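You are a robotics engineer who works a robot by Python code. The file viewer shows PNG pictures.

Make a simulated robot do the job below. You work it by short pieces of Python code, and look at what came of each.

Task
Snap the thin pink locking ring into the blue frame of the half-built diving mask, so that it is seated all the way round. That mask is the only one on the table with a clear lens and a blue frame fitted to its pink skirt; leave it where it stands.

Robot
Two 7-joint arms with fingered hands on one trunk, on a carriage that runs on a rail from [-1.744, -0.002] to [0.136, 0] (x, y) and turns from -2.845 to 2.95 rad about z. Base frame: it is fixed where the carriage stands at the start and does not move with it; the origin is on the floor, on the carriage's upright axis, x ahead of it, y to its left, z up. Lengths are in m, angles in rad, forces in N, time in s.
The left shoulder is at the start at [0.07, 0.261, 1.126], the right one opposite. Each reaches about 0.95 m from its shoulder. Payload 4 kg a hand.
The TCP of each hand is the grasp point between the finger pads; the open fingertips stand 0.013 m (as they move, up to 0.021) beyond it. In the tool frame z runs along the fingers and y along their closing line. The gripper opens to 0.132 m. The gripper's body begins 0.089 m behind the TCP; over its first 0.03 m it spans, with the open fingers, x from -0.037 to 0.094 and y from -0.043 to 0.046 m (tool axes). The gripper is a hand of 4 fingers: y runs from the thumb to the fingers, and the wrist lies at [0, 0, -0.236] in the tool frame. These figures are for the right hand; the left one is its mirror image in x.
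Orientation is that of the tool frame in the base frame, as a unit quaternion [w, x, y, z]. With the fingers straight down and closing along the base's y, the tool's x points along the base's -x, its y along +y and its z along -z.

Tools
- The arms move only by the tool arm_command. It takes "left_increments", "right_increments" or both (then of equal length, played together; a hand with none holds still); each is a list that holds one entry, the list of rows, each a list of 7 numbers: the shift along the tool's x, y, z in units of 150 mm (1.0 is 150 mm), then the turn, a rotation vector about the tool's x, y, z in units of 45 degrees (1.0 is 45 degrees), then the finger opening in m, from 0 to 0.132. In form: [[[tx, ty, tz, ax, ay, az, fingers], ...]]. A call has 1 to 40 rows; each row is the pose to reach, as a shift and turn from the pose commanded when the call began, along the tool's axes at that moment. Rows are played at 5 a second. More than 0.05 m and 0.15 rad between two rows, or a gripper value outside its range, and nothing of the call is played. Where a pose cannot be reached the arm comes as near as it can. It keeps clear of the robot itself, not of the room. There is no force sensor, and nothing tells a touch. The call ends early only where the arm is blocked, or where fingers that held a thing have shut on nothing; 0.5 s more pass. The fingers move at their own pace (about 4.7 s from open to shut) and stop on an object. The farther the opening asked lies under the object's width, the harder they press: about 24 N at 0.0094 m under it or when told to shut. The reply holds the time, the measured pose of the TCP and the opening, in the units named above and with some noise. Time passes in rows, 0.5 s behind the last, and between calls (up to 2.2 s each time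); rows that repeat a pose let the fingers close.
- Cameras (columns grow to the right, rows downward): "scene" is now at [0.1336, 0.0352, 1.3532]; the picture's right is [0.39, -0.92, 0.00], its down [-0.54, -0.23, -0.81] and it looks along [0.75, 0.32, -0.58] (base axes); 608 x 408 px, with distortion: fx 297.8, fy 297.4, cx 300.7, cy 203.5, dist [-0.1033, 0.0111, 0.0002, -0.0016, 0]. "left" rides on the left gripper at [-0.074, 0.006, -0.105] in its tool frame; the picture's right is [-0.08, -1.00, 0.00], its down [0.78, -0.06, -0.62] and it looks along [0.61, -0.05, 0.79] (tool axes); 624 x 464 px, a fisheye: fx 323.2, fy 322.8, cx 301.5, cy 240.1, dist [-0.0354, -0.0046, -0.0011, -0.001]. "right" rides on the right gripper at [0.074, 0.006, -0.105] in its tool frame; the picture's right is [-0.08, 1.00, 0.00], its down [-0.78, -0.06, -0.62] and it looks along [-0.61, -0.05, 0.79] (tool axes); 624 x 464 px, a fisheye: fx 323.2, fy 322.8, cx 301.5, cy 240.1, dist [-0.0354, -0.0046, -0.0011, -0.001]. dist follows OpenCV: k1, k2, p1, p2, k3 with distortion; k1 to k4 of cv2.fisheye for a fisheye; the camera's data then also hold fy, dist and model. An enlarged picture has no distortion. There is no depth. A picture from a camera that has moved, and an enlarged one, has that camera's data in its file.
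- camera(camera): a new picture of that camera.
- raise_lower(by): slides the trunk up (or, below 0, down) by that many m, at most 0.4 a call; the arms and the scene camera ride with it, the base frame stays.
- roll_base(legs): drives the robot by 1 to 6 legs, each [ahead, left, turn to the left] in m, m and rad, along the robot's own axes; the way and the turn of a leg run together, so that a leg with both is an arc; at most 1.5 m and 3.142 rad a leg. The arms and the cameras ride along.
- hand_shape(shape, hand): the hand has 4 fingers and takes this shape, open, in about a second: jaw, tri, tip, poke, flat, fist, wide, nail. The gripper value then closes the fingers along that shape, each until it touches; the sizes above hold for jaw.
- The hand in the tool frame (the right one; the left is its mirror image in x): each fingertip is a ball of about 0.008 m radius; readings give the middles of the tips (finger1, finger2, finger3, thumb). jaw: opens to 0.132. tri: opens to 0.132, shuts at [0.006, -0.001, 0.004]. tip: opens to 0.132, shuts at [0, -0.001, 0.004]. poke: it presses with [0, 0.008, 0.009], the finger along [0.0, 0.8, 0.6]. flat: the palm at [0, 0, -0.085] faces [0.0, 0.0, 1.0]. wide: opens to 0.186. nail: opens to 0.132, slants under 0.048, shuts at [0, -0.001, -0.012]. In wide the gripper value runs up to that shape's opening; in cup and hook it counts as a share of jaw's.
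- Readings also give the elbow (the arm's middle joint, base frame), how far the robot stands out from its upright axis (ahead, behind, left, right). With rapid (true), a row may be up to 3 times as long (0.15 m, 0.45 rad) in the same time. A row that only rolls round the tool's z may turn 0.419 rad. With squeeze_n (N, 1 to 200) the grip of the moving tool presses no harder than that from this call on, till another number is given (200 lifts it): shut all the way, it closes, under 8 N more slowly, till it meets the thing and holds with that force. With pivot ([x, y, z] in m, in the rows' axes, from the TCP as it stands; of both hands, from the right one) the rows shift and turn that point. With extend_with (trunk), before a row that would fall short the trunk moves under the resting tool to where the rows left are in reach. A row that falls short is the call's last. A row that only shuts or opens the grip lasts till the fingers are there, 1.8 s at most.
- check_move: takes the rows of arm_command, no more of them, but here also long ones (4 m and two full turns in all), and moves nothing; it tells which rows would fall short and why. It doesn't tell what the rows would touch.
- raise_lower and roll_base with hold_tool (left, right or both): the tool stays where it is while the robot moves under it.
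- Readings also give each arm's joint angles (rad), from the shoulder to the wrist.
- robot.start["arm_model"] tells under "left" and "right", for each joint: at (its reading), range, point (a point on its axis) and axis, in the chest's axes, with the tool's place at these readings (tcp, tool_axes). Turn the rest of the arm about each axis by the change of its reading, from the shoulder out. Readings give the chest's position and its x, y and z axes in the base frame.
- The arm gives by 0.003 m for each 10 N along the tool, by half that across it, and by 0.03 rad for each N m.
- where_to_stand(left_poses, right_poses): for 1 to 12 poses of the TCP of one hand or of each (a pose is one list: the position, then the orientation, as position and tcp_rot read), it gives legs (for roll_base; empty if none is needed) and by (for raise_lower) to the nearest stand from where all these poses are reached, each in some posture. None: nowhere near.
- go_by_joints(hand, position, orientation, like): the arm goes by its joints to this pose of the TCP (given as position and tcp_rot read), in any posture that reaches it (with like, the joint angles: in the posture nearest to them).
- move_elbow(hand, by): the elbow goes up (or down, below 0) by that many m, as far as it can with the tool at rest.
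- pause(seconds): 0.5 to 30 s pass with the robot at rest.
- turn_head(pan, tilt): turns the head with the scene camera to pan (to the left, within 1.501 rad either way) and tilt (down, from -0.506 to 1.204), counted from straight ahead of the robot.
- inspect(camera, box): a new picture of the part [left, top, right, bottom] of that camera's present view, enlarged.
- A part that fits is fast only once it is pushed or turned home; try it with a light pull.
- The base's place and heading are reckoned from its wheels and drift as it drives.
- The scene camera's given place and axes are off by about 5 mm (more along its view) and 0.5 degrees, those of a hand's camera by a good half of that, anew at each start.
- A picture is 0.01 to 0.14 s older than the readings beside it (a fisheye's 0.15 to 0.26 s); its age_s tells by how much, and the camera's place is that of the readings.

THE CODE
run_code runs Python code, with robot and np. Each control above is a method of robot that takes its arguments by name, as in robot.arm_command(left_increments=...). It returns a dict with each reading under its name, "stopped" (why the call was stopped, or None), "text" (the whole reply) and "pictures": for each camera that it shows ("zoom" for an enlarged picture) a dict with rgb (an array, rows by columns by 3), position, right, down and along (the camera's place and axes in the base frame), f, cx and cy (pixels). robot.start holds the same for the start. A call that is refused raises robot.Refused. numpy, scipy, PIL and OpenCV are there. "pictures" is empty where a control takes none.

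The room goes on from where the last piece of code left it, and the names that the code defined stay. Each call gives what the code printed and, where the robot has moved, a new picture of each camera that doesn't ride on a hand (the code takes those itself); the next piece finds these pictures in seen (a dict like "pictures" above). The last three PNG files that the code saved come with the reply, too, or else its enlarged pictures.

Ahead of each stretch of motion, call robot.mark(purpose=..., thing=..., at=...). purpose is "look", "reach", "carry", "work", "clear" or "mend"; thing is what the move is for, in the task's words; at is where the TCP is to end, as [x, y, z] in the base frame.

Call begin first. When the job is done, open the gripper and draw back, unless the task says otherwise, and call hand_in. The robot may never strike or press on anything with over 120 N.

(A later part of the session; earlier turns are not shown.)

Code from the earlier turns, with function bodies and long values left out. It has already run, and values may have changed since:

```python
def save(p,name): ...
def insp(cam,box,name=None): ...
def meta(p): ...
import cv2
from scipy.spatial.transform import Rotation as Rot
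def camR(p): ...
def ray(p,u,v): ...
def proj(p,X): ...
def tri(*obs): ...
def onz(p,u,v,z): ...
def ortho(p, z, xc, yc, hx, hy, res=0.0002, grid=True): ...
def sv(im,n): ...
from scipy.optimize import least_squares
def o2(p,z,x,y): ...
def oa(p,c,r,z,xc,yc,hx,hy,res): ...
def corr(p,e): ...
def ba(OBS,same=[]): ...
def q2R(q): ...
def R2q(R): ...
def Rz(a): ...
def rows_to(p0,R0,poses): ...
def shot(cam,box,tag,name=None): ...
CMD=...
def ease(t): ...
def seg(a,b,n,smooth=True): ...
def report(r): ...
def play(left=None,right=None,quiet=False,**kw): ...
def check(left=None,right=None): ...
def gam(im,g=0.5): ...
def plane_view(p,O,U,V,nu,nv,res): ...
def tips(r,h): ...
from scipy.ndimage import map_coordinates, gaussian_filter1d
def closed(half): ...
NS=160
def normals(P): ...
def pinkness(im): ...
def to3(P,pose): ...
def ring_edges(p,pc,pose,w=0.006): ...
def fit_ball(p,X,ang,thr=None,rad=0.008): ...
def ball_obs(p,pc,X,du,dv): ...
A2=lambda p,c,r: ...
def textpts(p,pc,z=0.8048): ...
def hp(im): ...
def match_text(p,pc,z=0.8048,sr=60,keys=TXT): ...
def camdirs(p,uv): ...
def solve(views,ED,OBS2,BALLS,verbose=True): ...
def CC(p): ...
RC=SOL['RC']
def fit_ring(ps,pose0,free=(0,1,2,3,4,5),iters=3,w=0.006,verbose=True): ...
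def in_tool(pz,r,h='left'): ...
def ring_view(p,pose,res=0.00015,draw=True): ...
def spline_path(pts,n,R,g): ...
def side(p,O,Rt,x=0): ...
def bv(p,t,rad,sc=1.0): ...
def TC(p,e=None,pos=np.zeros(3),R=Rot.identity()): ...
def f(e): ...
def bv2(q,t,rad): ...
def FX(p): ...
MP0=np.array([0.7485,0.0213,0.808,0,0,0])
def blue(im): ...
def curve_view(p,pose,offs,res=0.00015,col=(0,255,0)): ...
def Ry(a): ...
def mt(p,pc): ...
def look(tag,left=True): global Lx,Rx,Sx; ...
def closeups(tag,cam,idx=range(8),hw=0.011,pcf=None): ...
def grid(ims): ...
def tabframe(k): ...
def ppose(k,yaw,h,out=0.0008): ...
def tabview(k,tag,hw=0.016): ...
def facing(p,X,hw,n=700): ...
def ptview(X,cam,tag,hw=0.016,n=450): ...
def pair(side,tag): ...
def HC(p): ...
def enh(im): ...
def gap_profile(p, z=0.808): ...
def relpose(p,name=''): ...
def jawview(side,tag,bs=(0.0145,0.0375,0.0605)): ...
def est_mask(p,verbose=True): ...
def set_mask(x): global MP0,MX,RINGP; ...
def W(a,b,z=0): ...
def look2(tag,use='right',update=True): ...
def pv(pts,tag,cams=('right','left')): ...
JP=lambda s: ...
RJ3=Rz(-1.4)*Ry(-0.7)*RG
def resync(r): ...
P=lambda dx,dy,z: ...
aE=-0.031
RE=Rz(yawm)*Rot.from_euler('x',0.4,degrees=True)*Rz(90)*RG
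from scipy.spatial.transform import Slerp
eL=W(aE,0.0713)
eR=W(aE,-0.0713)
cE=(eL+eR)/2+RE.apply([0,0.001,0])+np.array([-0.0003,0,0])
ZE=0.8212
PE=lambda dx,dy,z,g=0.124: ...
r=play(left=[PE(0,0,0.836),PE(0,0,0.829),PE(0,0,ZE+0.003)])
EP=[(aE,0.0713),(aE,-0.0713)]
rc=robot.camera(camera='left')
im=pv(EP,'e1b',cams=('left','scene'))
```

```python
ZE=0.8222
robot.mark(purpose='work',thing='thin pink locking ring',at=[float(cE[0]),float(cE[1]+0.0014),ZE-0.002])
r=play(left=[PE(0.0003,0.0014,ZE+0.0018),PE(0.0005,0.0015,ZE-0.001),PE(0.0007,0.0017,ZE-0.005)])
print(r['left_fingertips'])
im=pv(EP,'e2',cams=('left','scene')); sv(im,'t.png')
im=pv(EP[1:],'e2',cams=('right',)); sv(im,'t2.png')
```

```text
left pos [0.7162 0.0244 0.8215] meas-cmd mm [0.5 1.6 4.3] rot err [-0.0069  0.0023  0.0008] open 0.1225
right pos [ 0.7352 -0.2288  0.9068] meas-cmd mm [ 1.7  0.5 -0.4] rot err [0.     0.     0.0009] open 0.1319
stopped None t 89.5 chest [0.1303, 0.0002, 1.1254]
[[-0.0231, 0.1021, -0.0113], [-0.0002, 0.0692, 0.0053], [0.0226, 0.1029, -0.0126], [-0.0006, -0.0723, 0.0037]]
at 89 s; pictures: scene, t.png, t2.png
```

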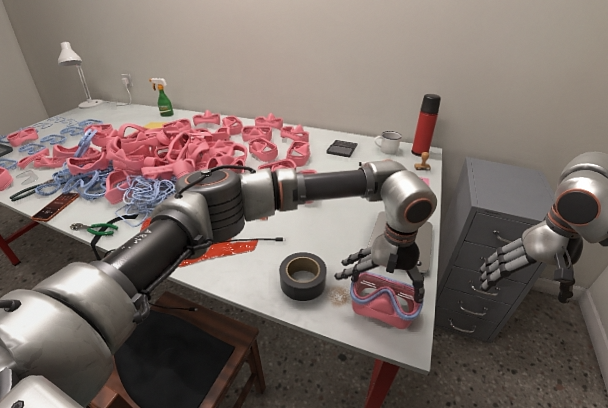

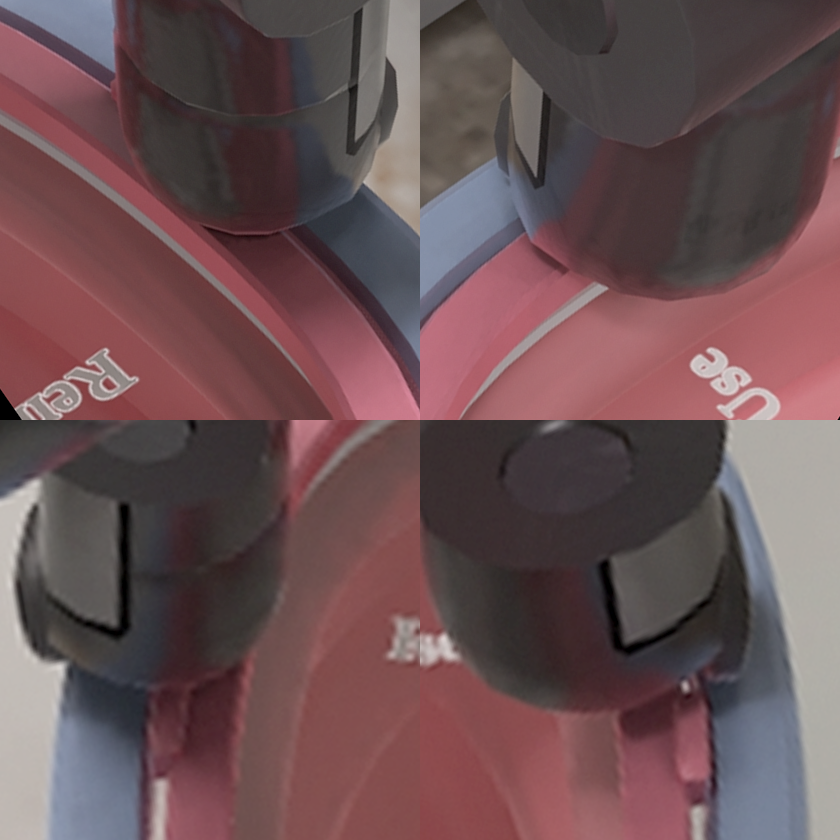

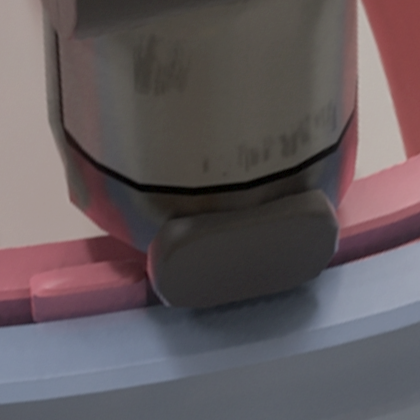

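```python
robot.mark(purpose='work',thing='thin pink locking ring',at=[float(cE[0]-0.001),float(cE[1]-0.0005),ZE-0.002])
r=play(left=[PE(0.0005,0.0017,ZE+0.002),PE(-0.0008,-0.0004,ZE+0.002),PE(-0.001,-0.0005,ZE-0.001),PE(-0.001,-0.0008,ZE-0.005)])
print(r['left_fingertips'])
im=pv(EP,'e3',cams=('left','scene')); sv(im,'t.png')
im=pv(EP[1:],'e3',cams=('right',)); sv(im,'t2.png')
```

```text
left pos [0.715  0.0206 0.8189] meas-cmd mm [1.  0.3 1.7] rot err [-0.0049  0.0022  0.0008] open 0.1247
right pos [ 0.735  -0.2289  0.9069] meas-cmd mm [ 1.5  0.4 -0.3] rot err [0.     0.     0.0009] open 0.1319
stopped None t 90.8 chest [0.1294, -0.0008, 1.1255]
[[-0.0231, 0.1021, -0.0113], [-0.0008, 0.0704, 0.0061], [0.0226, 0.1029, -0.0126], [-0.0001, -0.0722, 0.0031]]
at 91 s; pictures: scene, t.png, t2.png
```

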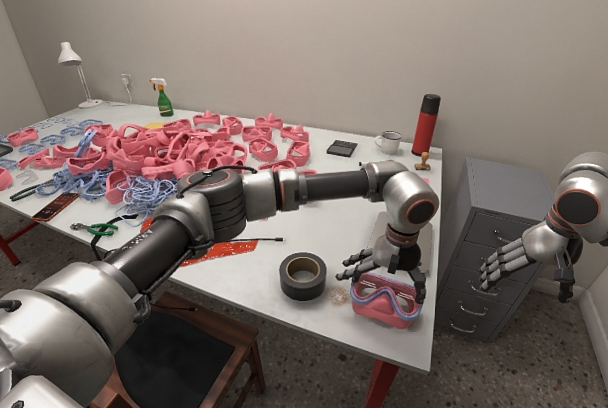

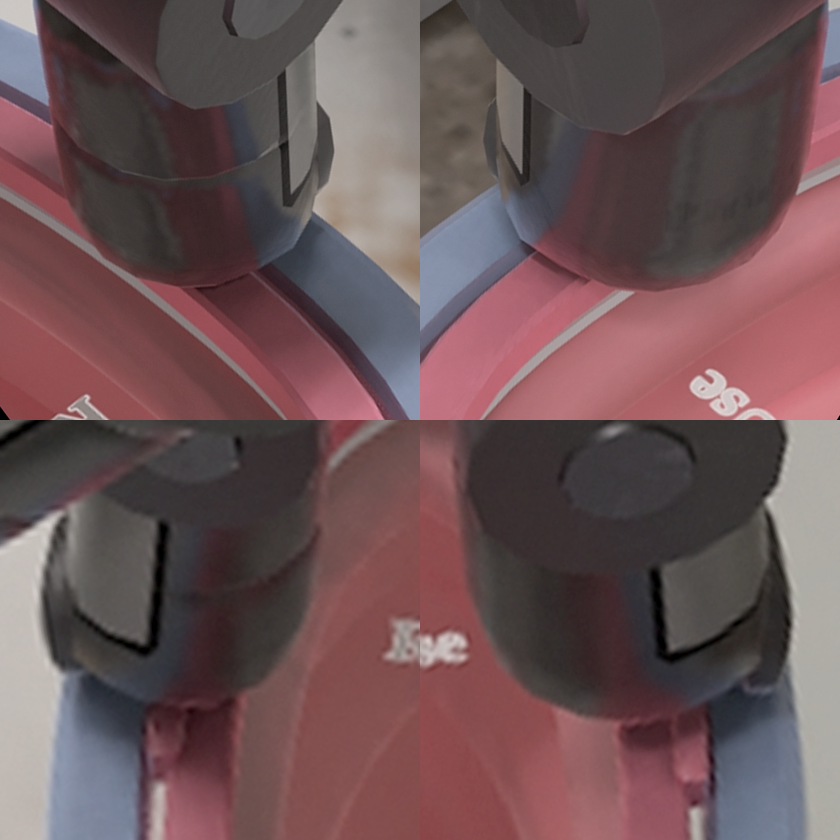

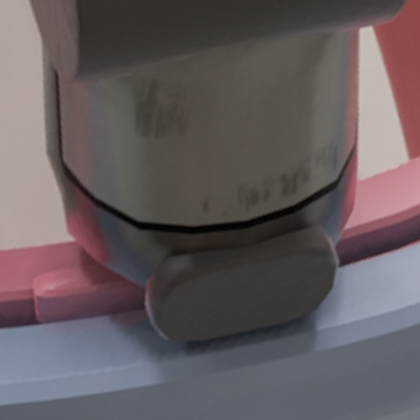

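```python
r=play(left=[PE(-0.001,-0.0008,ZE-0.009),PE(-0.001,-0.0008,ZE-0.0135),PE(-0.0008,-0.0008,ZE-0.018)])
print(r['left_fingertips'])
im=pv(EP,'e4',cams=('left','scene')); sv(im,'t.png')
im=pv(EP[1:],'e4',cams=('right',)); sv(im,'t2.png')
S,R_=look2('e4',update=False)
```

```text
left pos [0.7138 0.0188 0.8162] meas-cmd mm [-0.4 -1.5 12. ] rot err [-0.0131 -0.0036  0.0007] open 0.1237
right pos [ 0.7324 -0.2284  0.9071] meas-cmd mm [-1.1  0.9 -0.1] rot err [-0.     -0.002   0.0009] open 0.1319
stopped None t 91.9 chest [0.1293, -0.0001, 1.1256]
[[-0.0231, 0.1021, -0.0113], [-0.0003, 0.0741, 0.0029], [0.0226, 0.1029, -0.0126], [0.0003, -0.0757, 0.0018]]
scene mask shift mm [-2.8 -2.5] yaw deg -2.27 n 4
Se4 n 100 gap 1.50 dx 0.64 dy 0.10 yaw -0.0092 mad 0.08
Re4 n 30 gap 1.61 dx 0.14 dy 0.41 yaw -0.0089 mad 0.10
at 92 s; pictures: scene, t.png, t2.png, a.png
```

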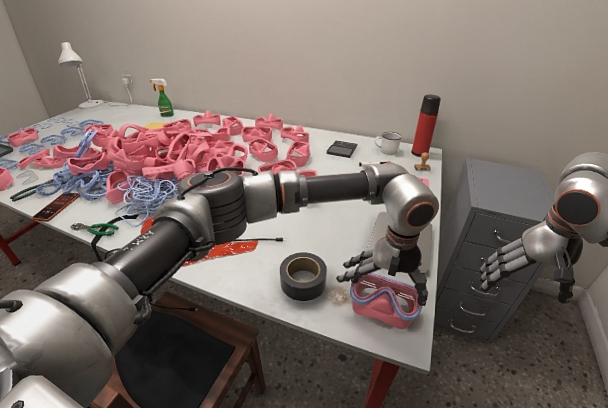

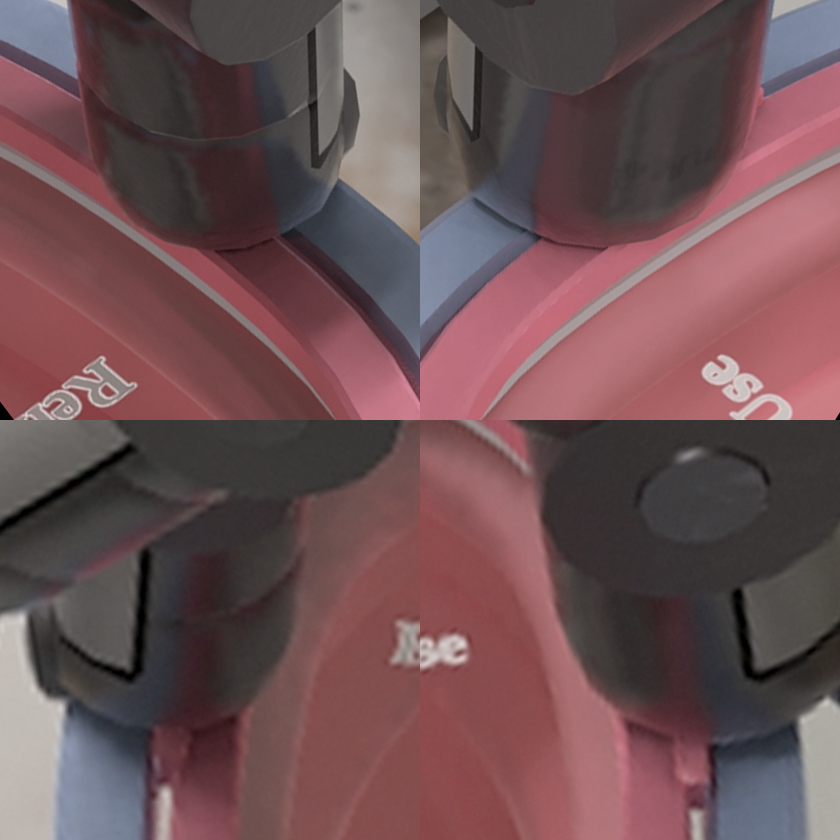

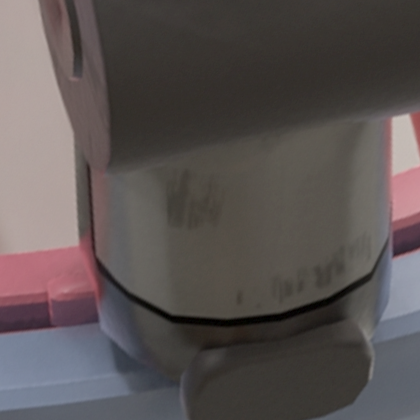

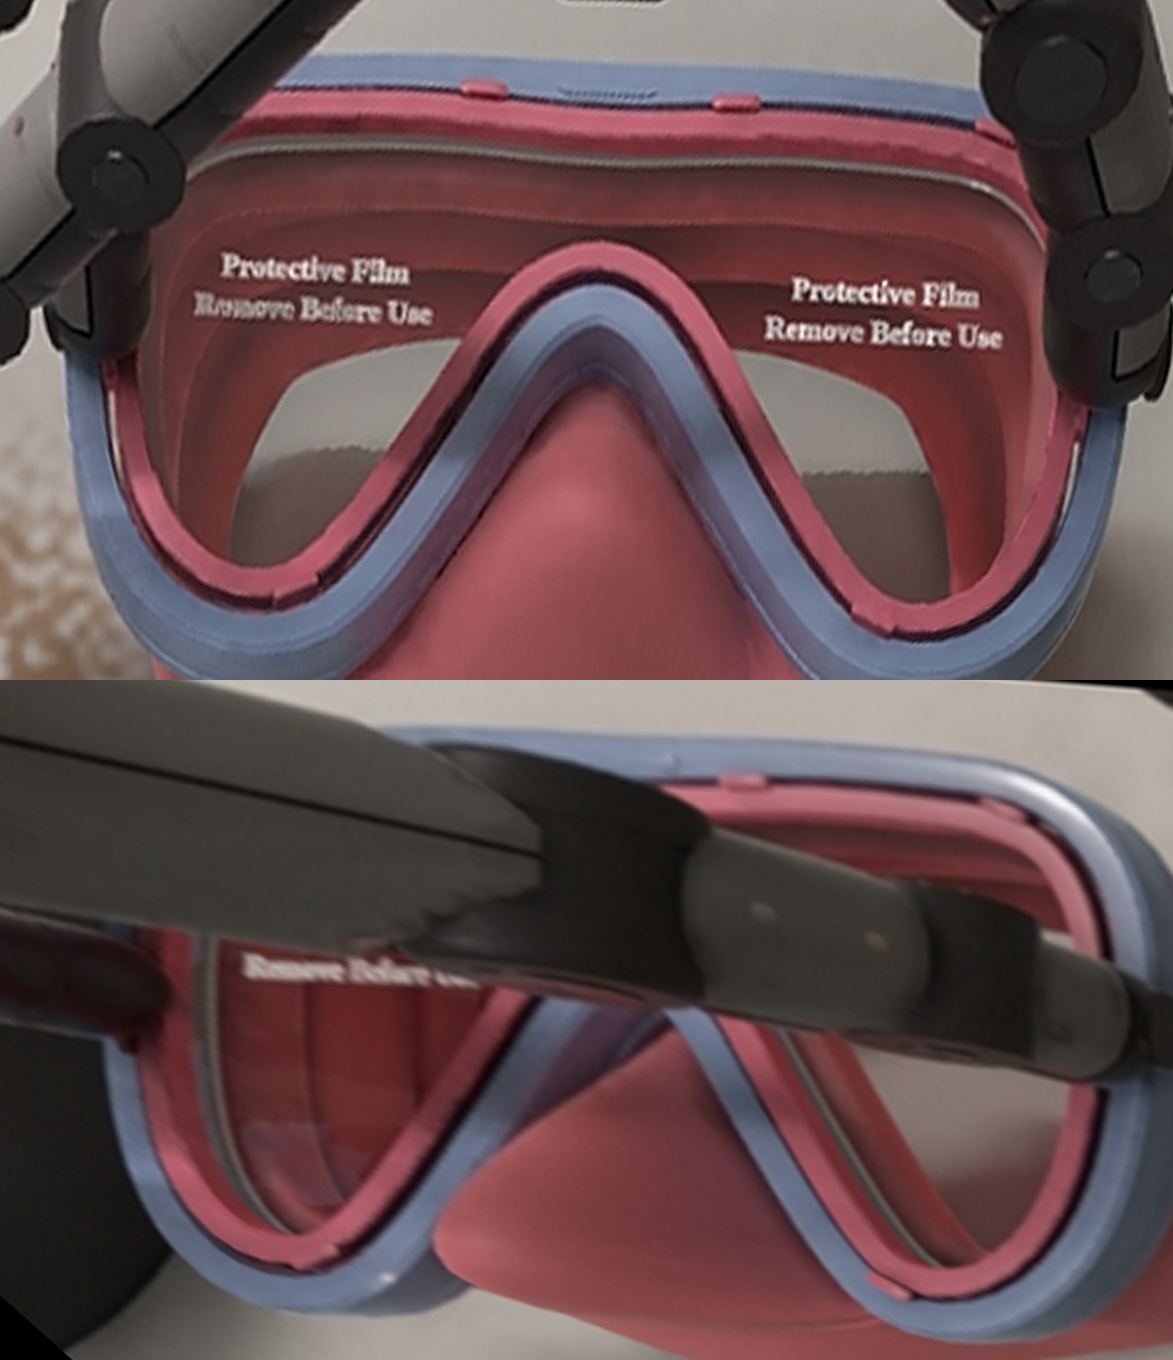

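```python
set_mask([-2.7,-2.4,-0.039])
gN=W(-0.0723,-0.048); gF=W(0.0025,-0.048)
cP=(gN+gF)/2+RJ3.apply([0,0.0008,0]); print(gN,gF,cP, RJ3.apply([0,1,0]))
robot.mark(purpose='reach',thing='thin pink locking ring',at=[float(cP[0]),float(cP[1]),0.827])
p1=np.array([cE[0]-0.001,cE[1]-0.0008,0.828])
rows=[PE(-0.001,-0.0008,ZE-0.007),(p1,RE,0.124)]
sl=Slerp([0,1],Rot.concatenate([RE,RJ3])); n=12
for i in range(1,n+1):
    t=i/n
    p=p1+(cP-p1)*t; p[2]=0.828+0.012*min(1,t*4)**0.8
    rows.append((p,sl(t),max(0.057,0.124-(i)*0.0065)))
PP=lambda dx,dy,z,g=0.057,R=None:(np.array([cP[0]+dx,cP[1]+dy,z]),RJ3 if R is None else R,g)
rows+= [PP(0,0,0.837),PP(0,0,0.832),PP(0,0,0.827)]
r=play(left=rows)
print(r['left_fingertips'])
GP=[(-0.0723,-0.048),(0.0025,-0.048)]
im=pv(GP,'p0'); sv(im,'t.png')
```

```text
[ 0.67198345 -0.02624452  0.808     ] [ 0.74672657 -0.02916098  0.808     ] [ 0.71015471 -0.02772229  0.80800977] [ 0.99962688 -0.02443035  0.012217  ]
left pos [ 0.7102 -0.0272  0.8272] meas-cmd mm [0.  0.5 0.2] rot err [0.0001 0.0009 0.0046] open 0.056
right pos [ 0.7363 -0.2292  0.9073] meas-cmd mm [2.8 0.1 0.1] rot err [0.     0.     0.0009] open 0.1319
stopped None t 95.8 chest [0.1312, -0.0013, 1.1251]
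[[-0.0238, 0.1016, -0.0095], [0.0001, 0.0361, 0.0052], [0.023, 0.102, -0.0123], [0.0002, -0.0385, 0.0044]]
at 96 s; pictures: scene, t.png
```

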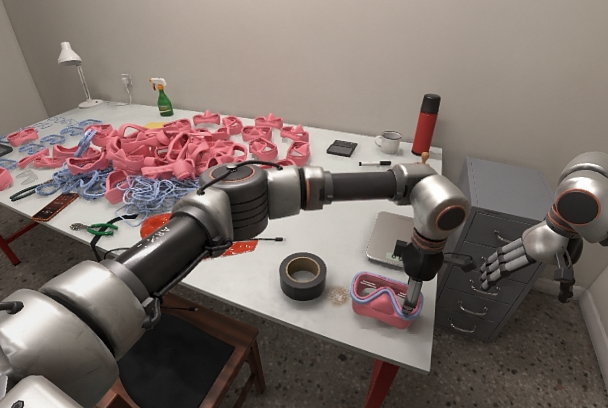

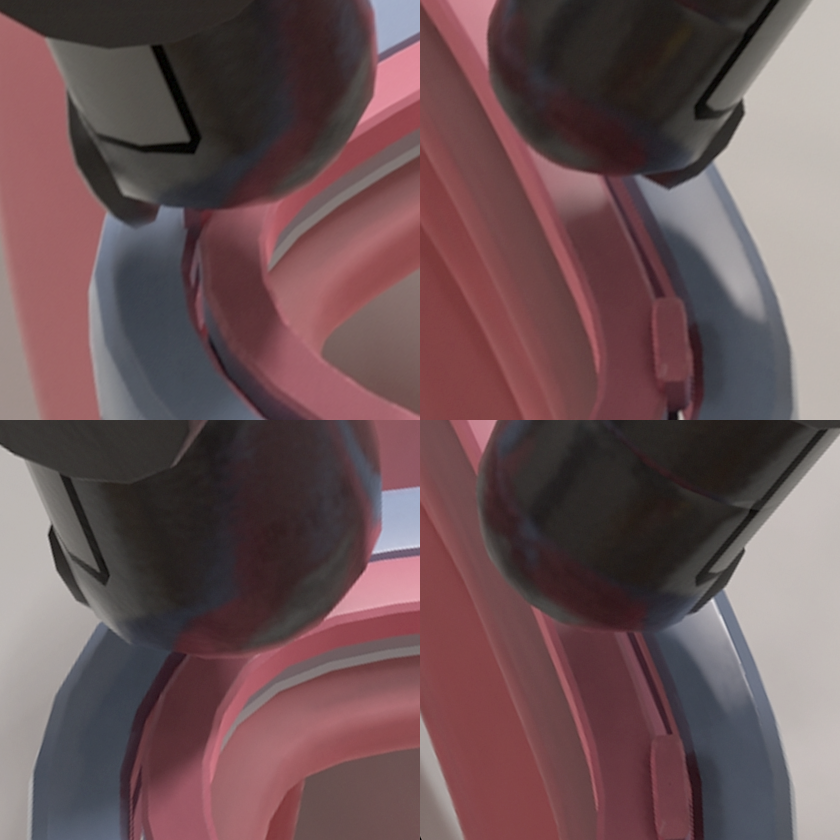

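```python
robot.mark(purpose='reach',thing='thin pink locking ring',at=[float(cP[0]+0.0018),float(cP[1]),0.8215])
r=play(left=[PP(0.0016,-0.0005,0.8245),PP(0.0018,-0.0005,0.8215)])
print(r['left_fingertips'])
im=pv(GP,'p1'); sv(im,'t.png')
```

```text
left pos [ 0.7125 -0.0288  0.8217] meas-cmd mm [ 0.5 -0.6  0.2] rot err [0.0001 0.0009 0.0046] open 0.0563
right pos [ 0.7361 -0.2291  0.9075] meas-cmd mm [2.6 0.2 0.3] rot err [0.     0.     0.0009] open 0.1319
stopped None t 96.5 chest [0.1311, -0.0012, 1.1251]
[[-0.0238, 0.1016, -0.0095], [0.0001, 0.0361, 0.0052], [0.0229, 0.1037, -0.0134], [0.0002, -0.0385, 0.0044]]
at 97 s; pictures: scene, t.png
```

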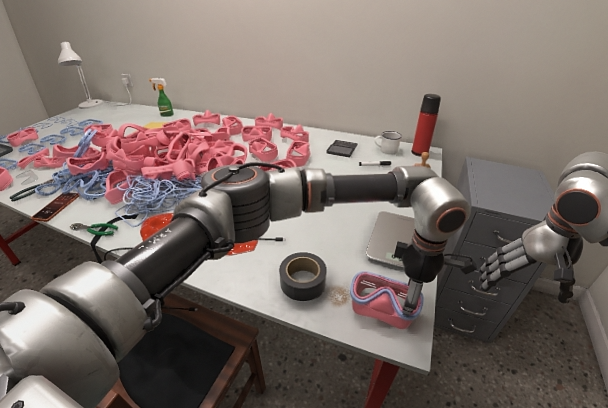

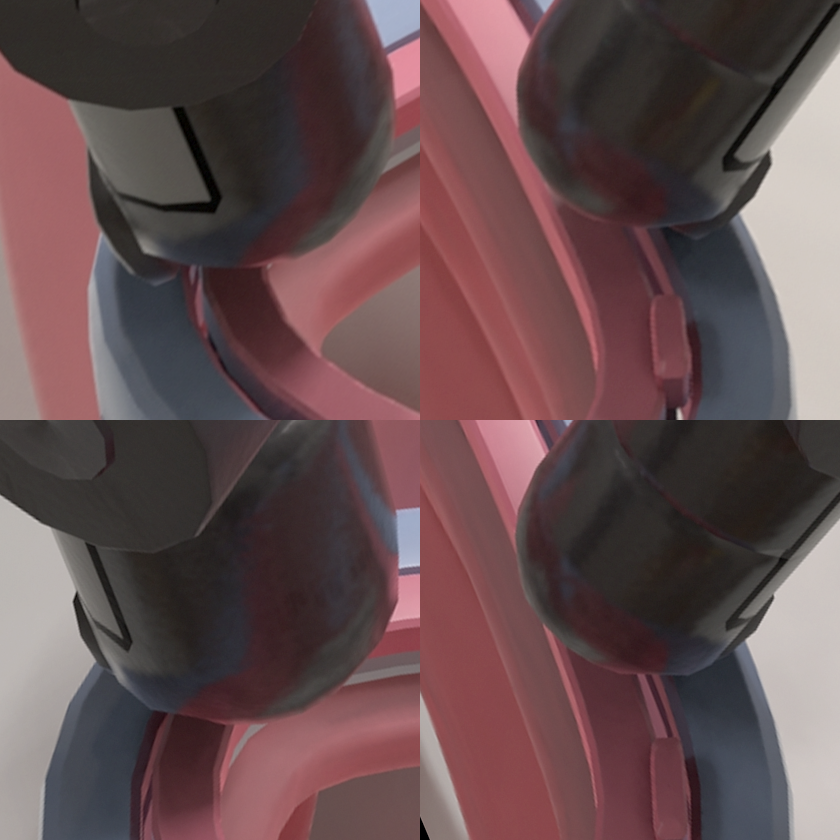

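```python
S0=shot('scene',[342,258,434,332],'Spb'); R0=shot('right',[505,65,600,175],'Rpb')
r=play(left=[PP(0.0016,-0.0005,0.8202,0.052),PP(0.0016,-0.0005,0.8198,0.046),PP(0.0016,-0.0005,0.8198,0.040)],squeeze_n=10)
print(r['left_fingertips'])
im=pv(GP,'p2'); sv(im,'t.png')
S,R_=look2('p2',update=False)
```

```text
left pos [ 0.7117 -0.0285  0.8203] meas-cmd mm [-0.1 -0.3  0.5] rot err [0.0001 0.0009 0.0046] open 0.0395
right pos [ 0.7359 -0.2291  0.9075] meas-cmd mm [2.4 0.2 0.3] rot err [0.     0.     0.0009] open 0.1319
stopped stopped in row 3 (left hand): the held thing left the tool; the commanded pose is now the measured one t 97.6 chest [0.1308, -0.0013, 1.1251]
[[-0.0234, 0.0981, -0.0073], [-0.0001, 0.027, 0.005], [0.0232, 0.1008, -0.0115], [-0.0003, -0.0285, 0.0031]]
scene mask shift mm [-10.6  -3.1] yaw deg -4.82 n 2
Sp2 n 106 gap 1.57 dx 0.68 dy 0.01 yaw -0.0131 mad 0.08
Rp2 n 68 gap 1.69 dx 0.15 dy 0.65 yaw -0.0134 mad 0.07
at 98 s; pictures: scene, t.png, a.png
```

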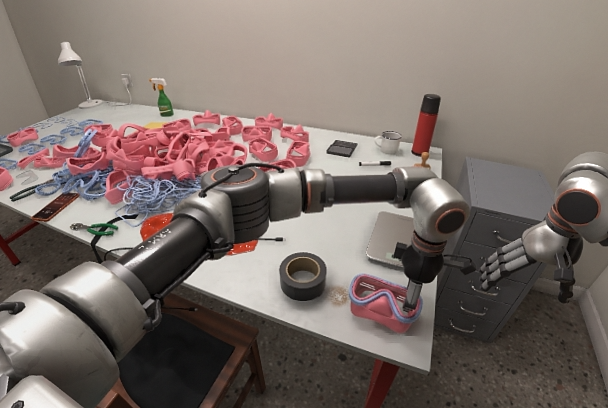

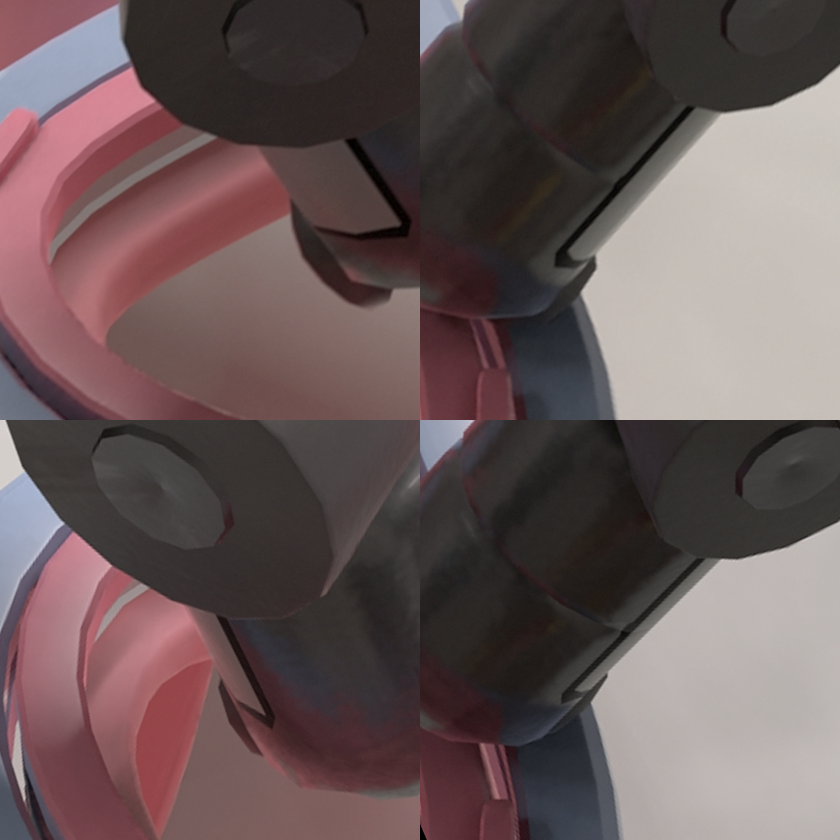

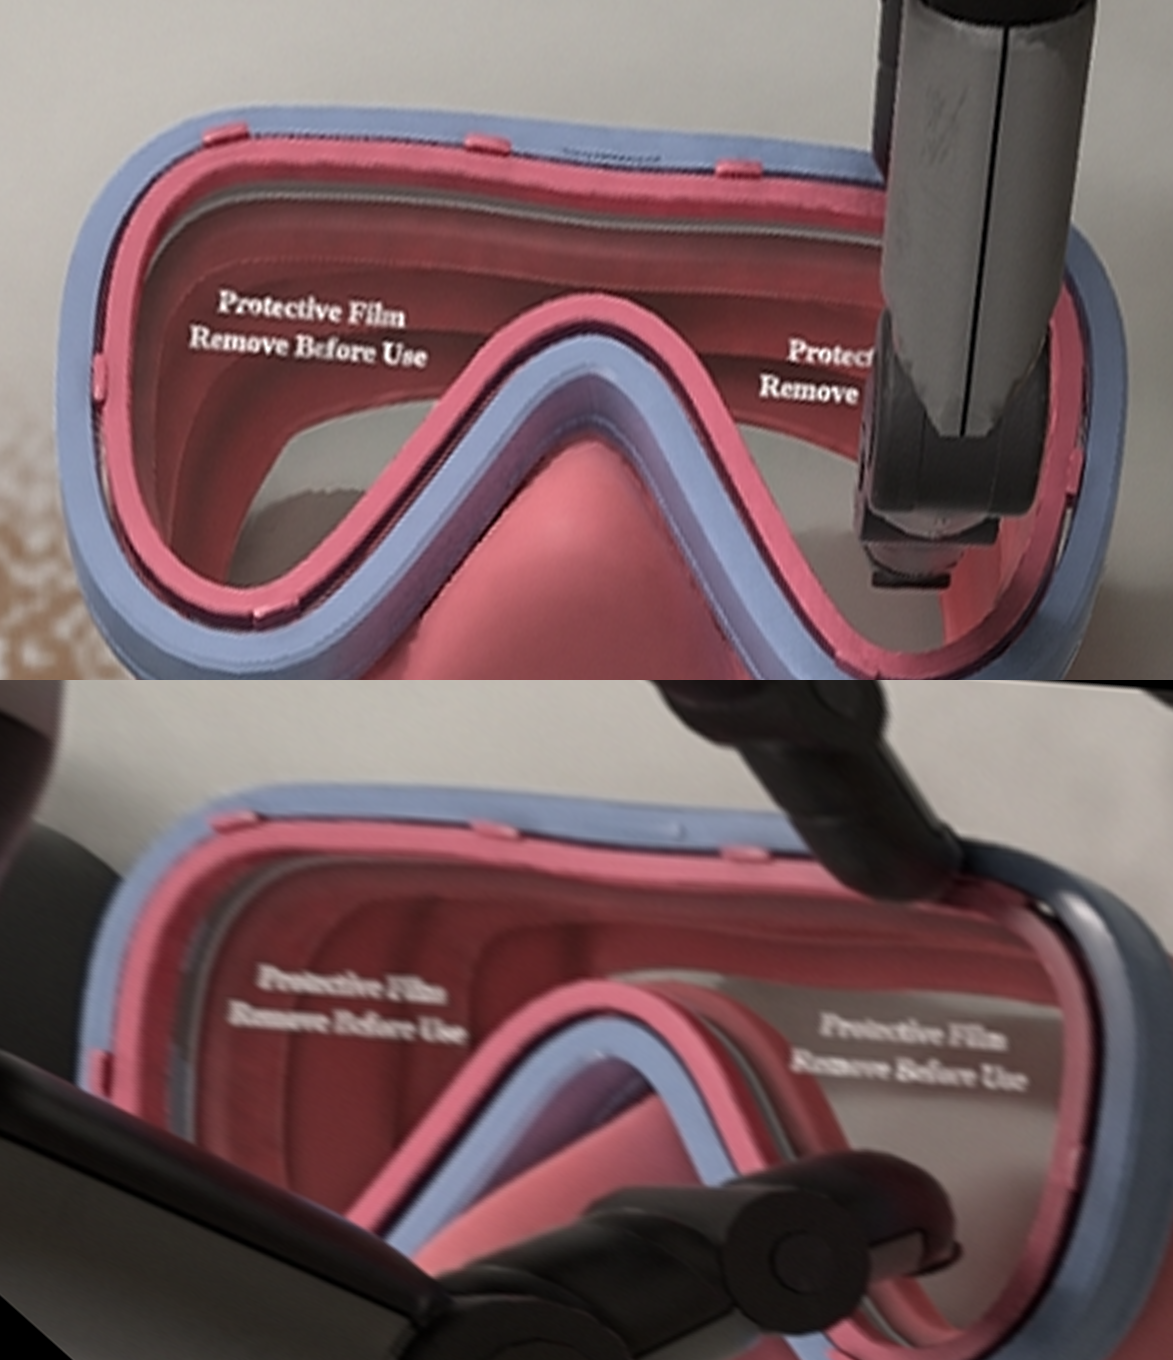

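```python
resync(r); CMD['left'][2]=0.040
robot.mark(purpose='mend',thing='thin pink locking ring',at=[float(cP[0]+0.0018),float(cP[1]),0.820])
r=play(left=[PP(0.0016,-0.0005,0.8199,0.045),PP(0.0016,-0.0005,0.8199,0.050),PP(0.0018,-0.0005,0.8199,0.055)])
print(r['left_fingertips'])
im=pv(GP,'p3'); sv(im,'t.png')
S,R_=look2('p3',update=False)
```

```text
left pos [ 0.7116 -0.0273  0.8181] meas-cmd mm [-0.4  0.9 -1.8] rot err [0.0001 0.0009 0.0046] open 0.055
right pos [ 0.7362 -0.2291  0.9074] meas-cmd mm [2.7 0.2 0.2] rot err [0.     0.     0.0009] open 0.1319
stopped None t 98.8 chest [0.1312, -0.0013, 1.1251]
[[-0.0234, 0.102, -0.0113], [0.0004, 0.0365, 0.0053], [0.0234, 0.1021, -0.0124], [0.0004, -0.0371, 0.0044]]
scene mask shift mm [-15.1  -2.5] yaw deg -4.82 n 2
Sp3 n 120 gap 1.64 dx 0.59 dy 0.06 yaw -0.0110 mad 0.08
Rp3 n 74 gap 1.65 dx 0.02 dy 0.68 yaw -0.0084 mad 0.10
at 99 s; pictures: scene, t.png, a.png
```

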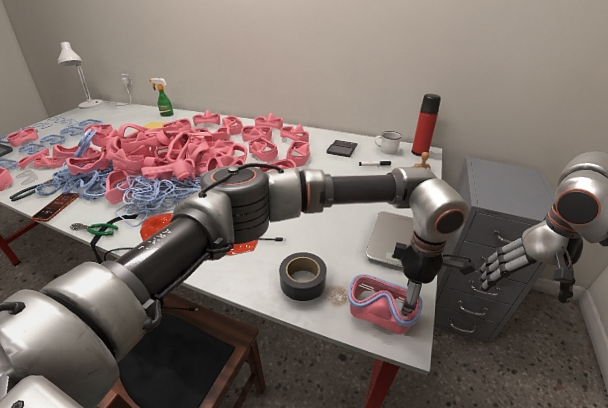

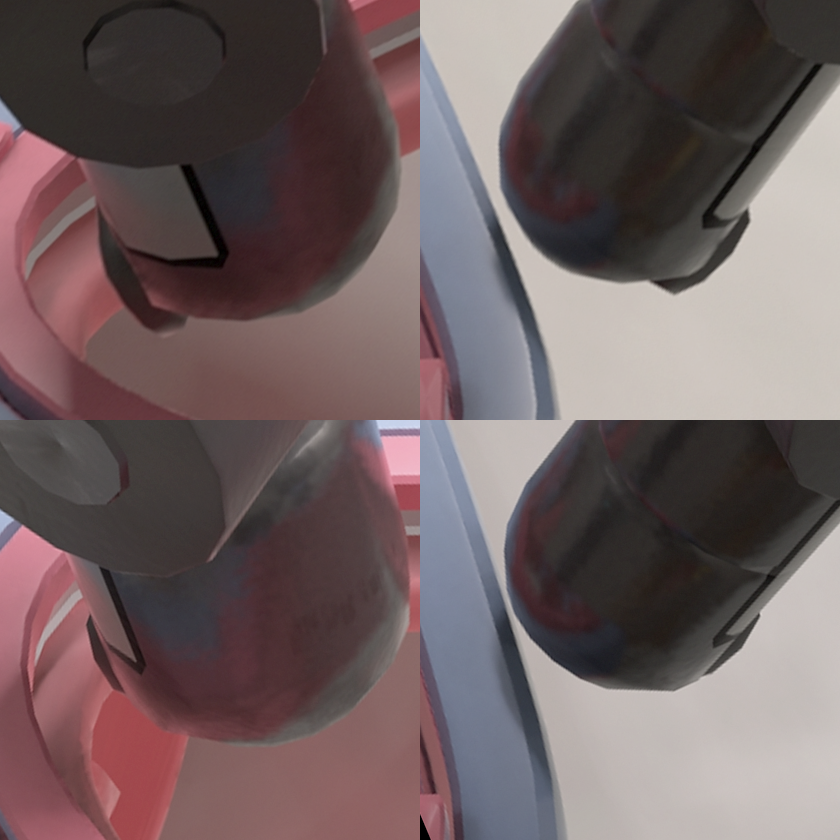

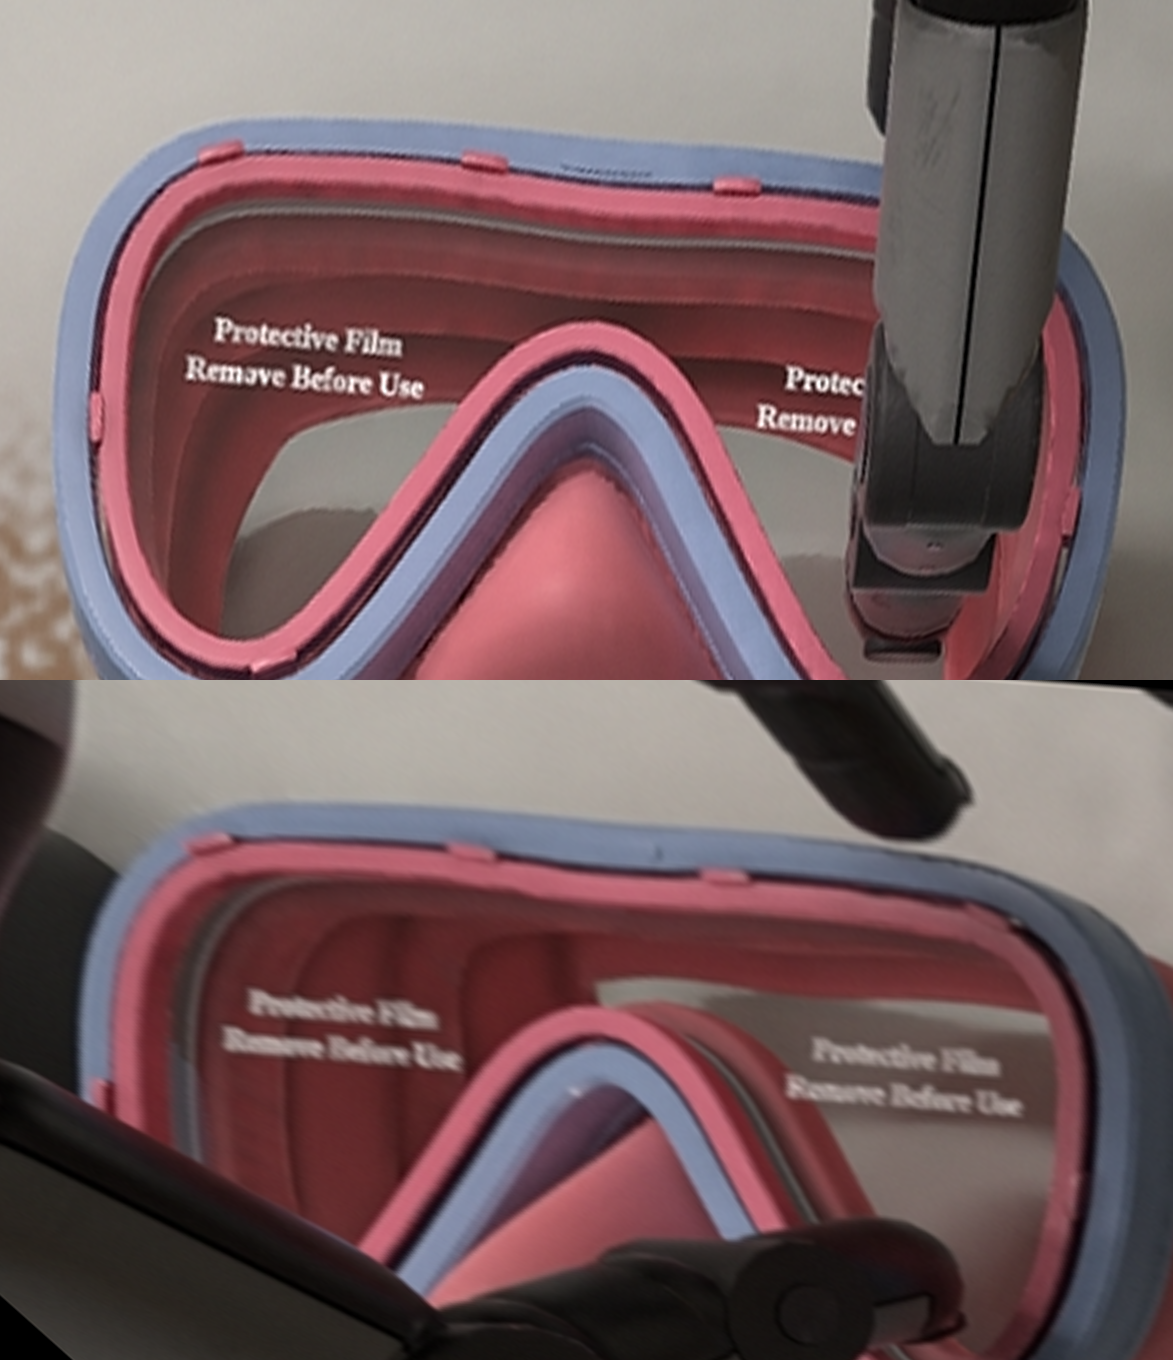

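```python
CMD['left'][0]=CMD['left'][0]+np.array([-0.0004,0.0009,-0.0018])
robot.mark(purpose='mend',thing='thin pink locking ring',at=[float(cP[0]),float(cP[1]),0.829])
r=play(left=[PP(0.0016,0.0003,0.823,0.055),PP(0.0008,0.0,0.829,0.055)])
print(r['left_fingertips'])
S,R_=look2('p4',update=False)
_=shot('scene',[325,245,450,360],'Sp4w','s.png')
```

```text
left pos [ 0.7114 -0.0294  0.8293] meas-cmd mm [ 0.4 -1.7  0.3] rot err [0.0001 0.0009 0.0046] open 0.0552
right pos [ 0.7362 -0.2291  0.9073] meas-cmd mm [2.7 0.2 0.1] rot err [0.     0.     0.0009] open 0.1319
stopped None t 99.6 chest [0.1312, -0.0012, 1.1251]
[[-0.0234, 0.102, -0.0113], [0.0004, 0.0365, 0.0053], [0.0234, 0.1021, -0.0124], [0.0004, -0.0371, 0.0044]]
at 100 s; pictures: scene, a.png, s.png
```

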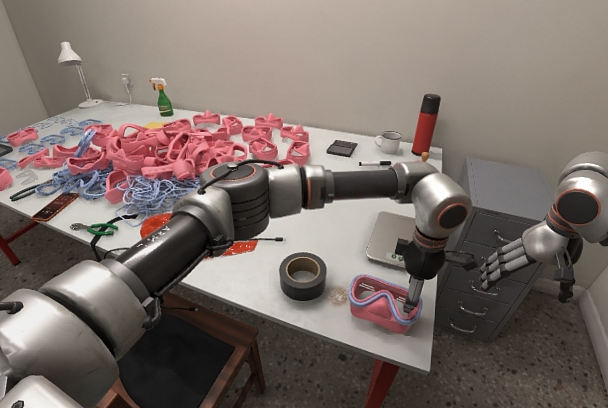

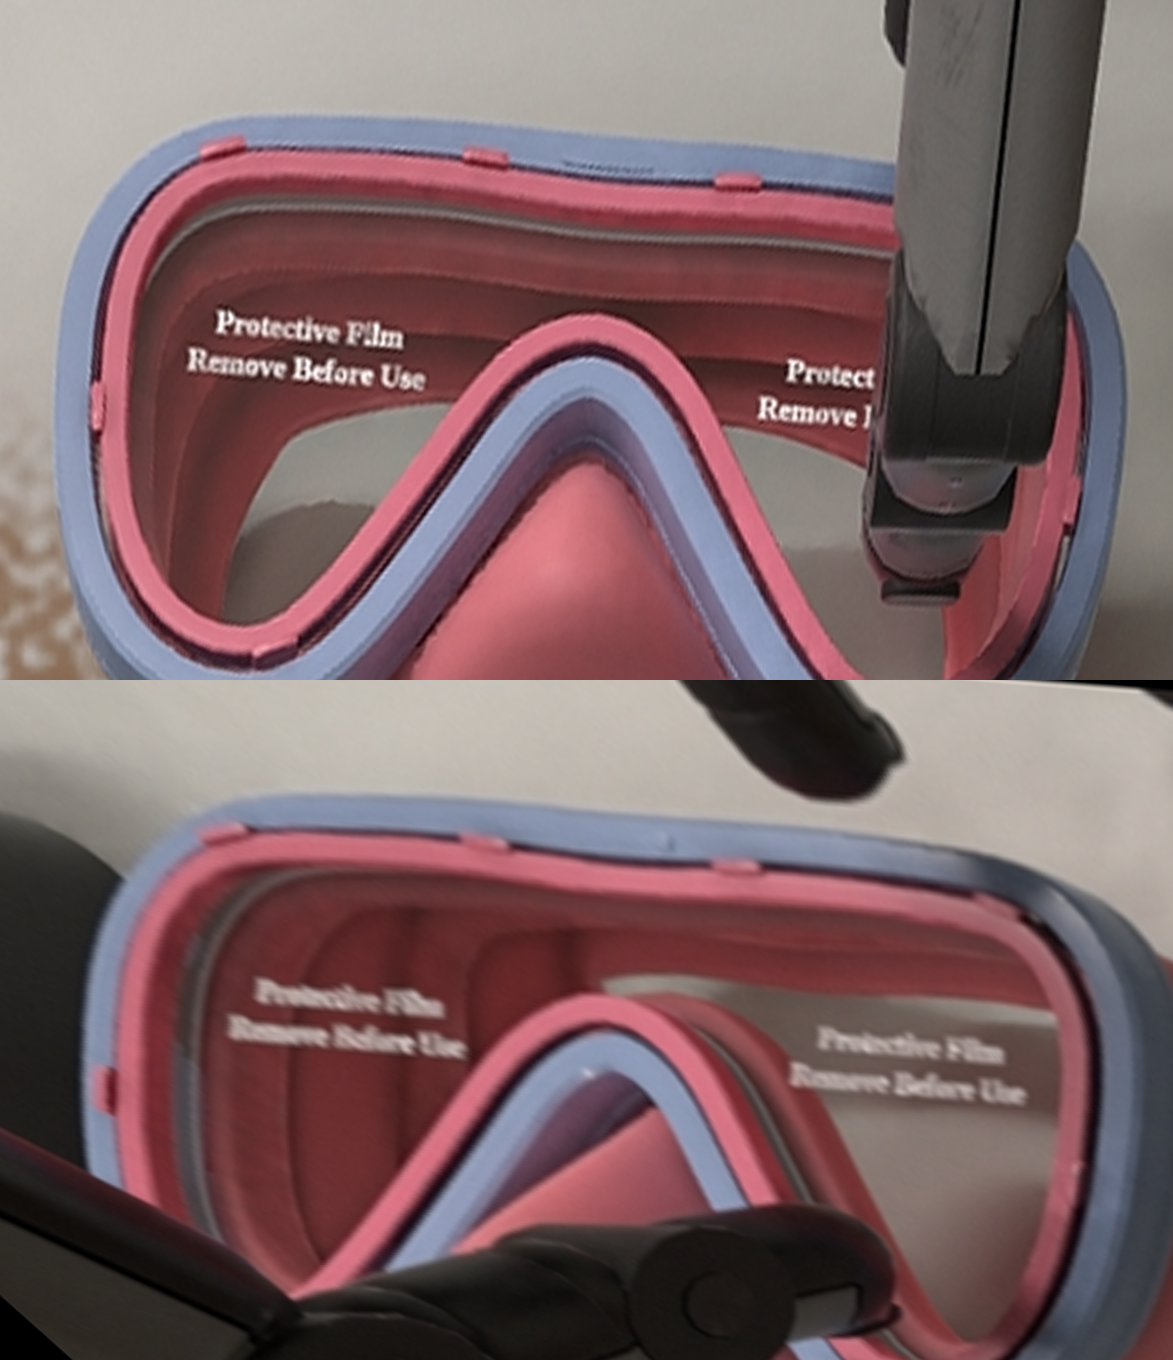

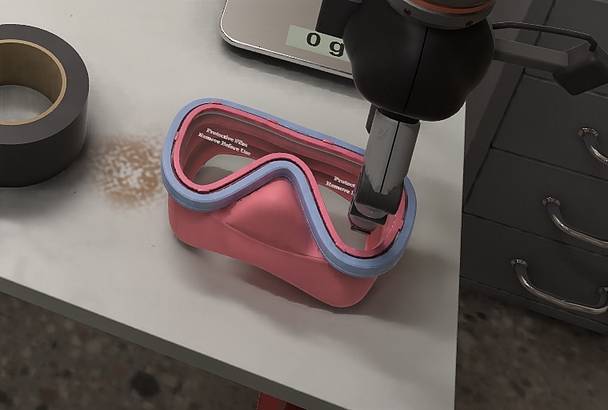

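```python
set_mask([-2.7,-2.4,-0.039]); PREF=MP0.copy()
Nn=normals(RC)
tt=np.linspace(0,NS,480,endpoint=False)
RCi=np.stack([np.interp(tt,np.arange(NS+1),np.r_[RC[:,k],RC[0,k]]) for k in (0,1)],1); Ni=np.stack([np.interp(tt,np.arange(NS+1),np.r_[Nn[:,k],Nn[0,k]]) for k in (0,1)],1)
BAND=np.concatenate([RCi+o*Ni for o in np.arange(0.0,0.0062,0.0004)])
def feat(p,s):
    c=p['rgb'].astype(np.float32); g=(c[...,2]-c[...,0])/(c[...,2]+c[...,0]+20); sat=np.abs(g)
    ok=cv2.erode((cv2.morphologyEx((sat>0.085).astype(np.uint8),cv2.MORPH_CLOSE,np.ones((7,7),np.uint8))),np.ones((3,3),np.uint8))
    return cv2.GaussianBlur(g,(0,0),s),ok.astype(np.float32)
def samp(im,p,X):
    uv=proj(p,X); return map_coordinates(im,[uv[:,1],uv[:,0]],order=1)
def pose6(tag,init,free=(0,1,2,3,4,5),show=True):
    S=shot('scene',[340,260,434,338],'S'+tag); R=shot('right',[505,65,605,190],'R'+tag)
    pose=np.array(init,float)
    for s in (8,4,2,1.2):
        D=[]
        for ref,p in ((S0,S),(R0,R)):
            fr,okr=feat(ref,s); fp,okp=feat(p,s); X=to3(BAND,PREF)
            m=samp(okr,FX(ref),X)>0.99
            if s<5: m&=samp(okp,FX(p),to3(BAND,pose))>0.99
            D.append((samp(fr,FX(ref),X)[m],fp,FX(p),BAND[m]))
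        def fn(x):
            q=pose.copy(); q[list(free)]=x
            return np.concatenate([samp(fp,pc,to3(B,q))-v for v,fp,pc,B in D])
        so=least_squares(fn,pose[list(free)],x_scale=np.array([.001]*3+[.02]*3)[list(free)],diff_step=None,loss='soft_l1',f_scale=0.03); pose[list(free)]=so.x
    print(tag,'shift mm',np.round((pose[:3]-[0.7485,0.0213,0.808])*1000,1),'rot deg',np.round(np.degrees(pose[3:]),2),'rms %.3f'%np.sqrt(np.mean(so.fun**2)),'n',[len(d[0]) for d in D])
    if show: sv(np.vstack([curve_view(FX(S),pose,()),curve_view(FX(R),pose,())]),'a.png')
    return pose,S,R
pz,S,R_=pose6('p4',[0.7485-0.012,0.0213-0.0025,0.808,0,0,-0.084])
```

```text
p4 shift mm [-13.8  -2.3  -0.3] rot deg [ 0.03 -0.13 -4.7 ] rms 0.038 n [6826, 6338]
at 100 s; pictures: a.png
```

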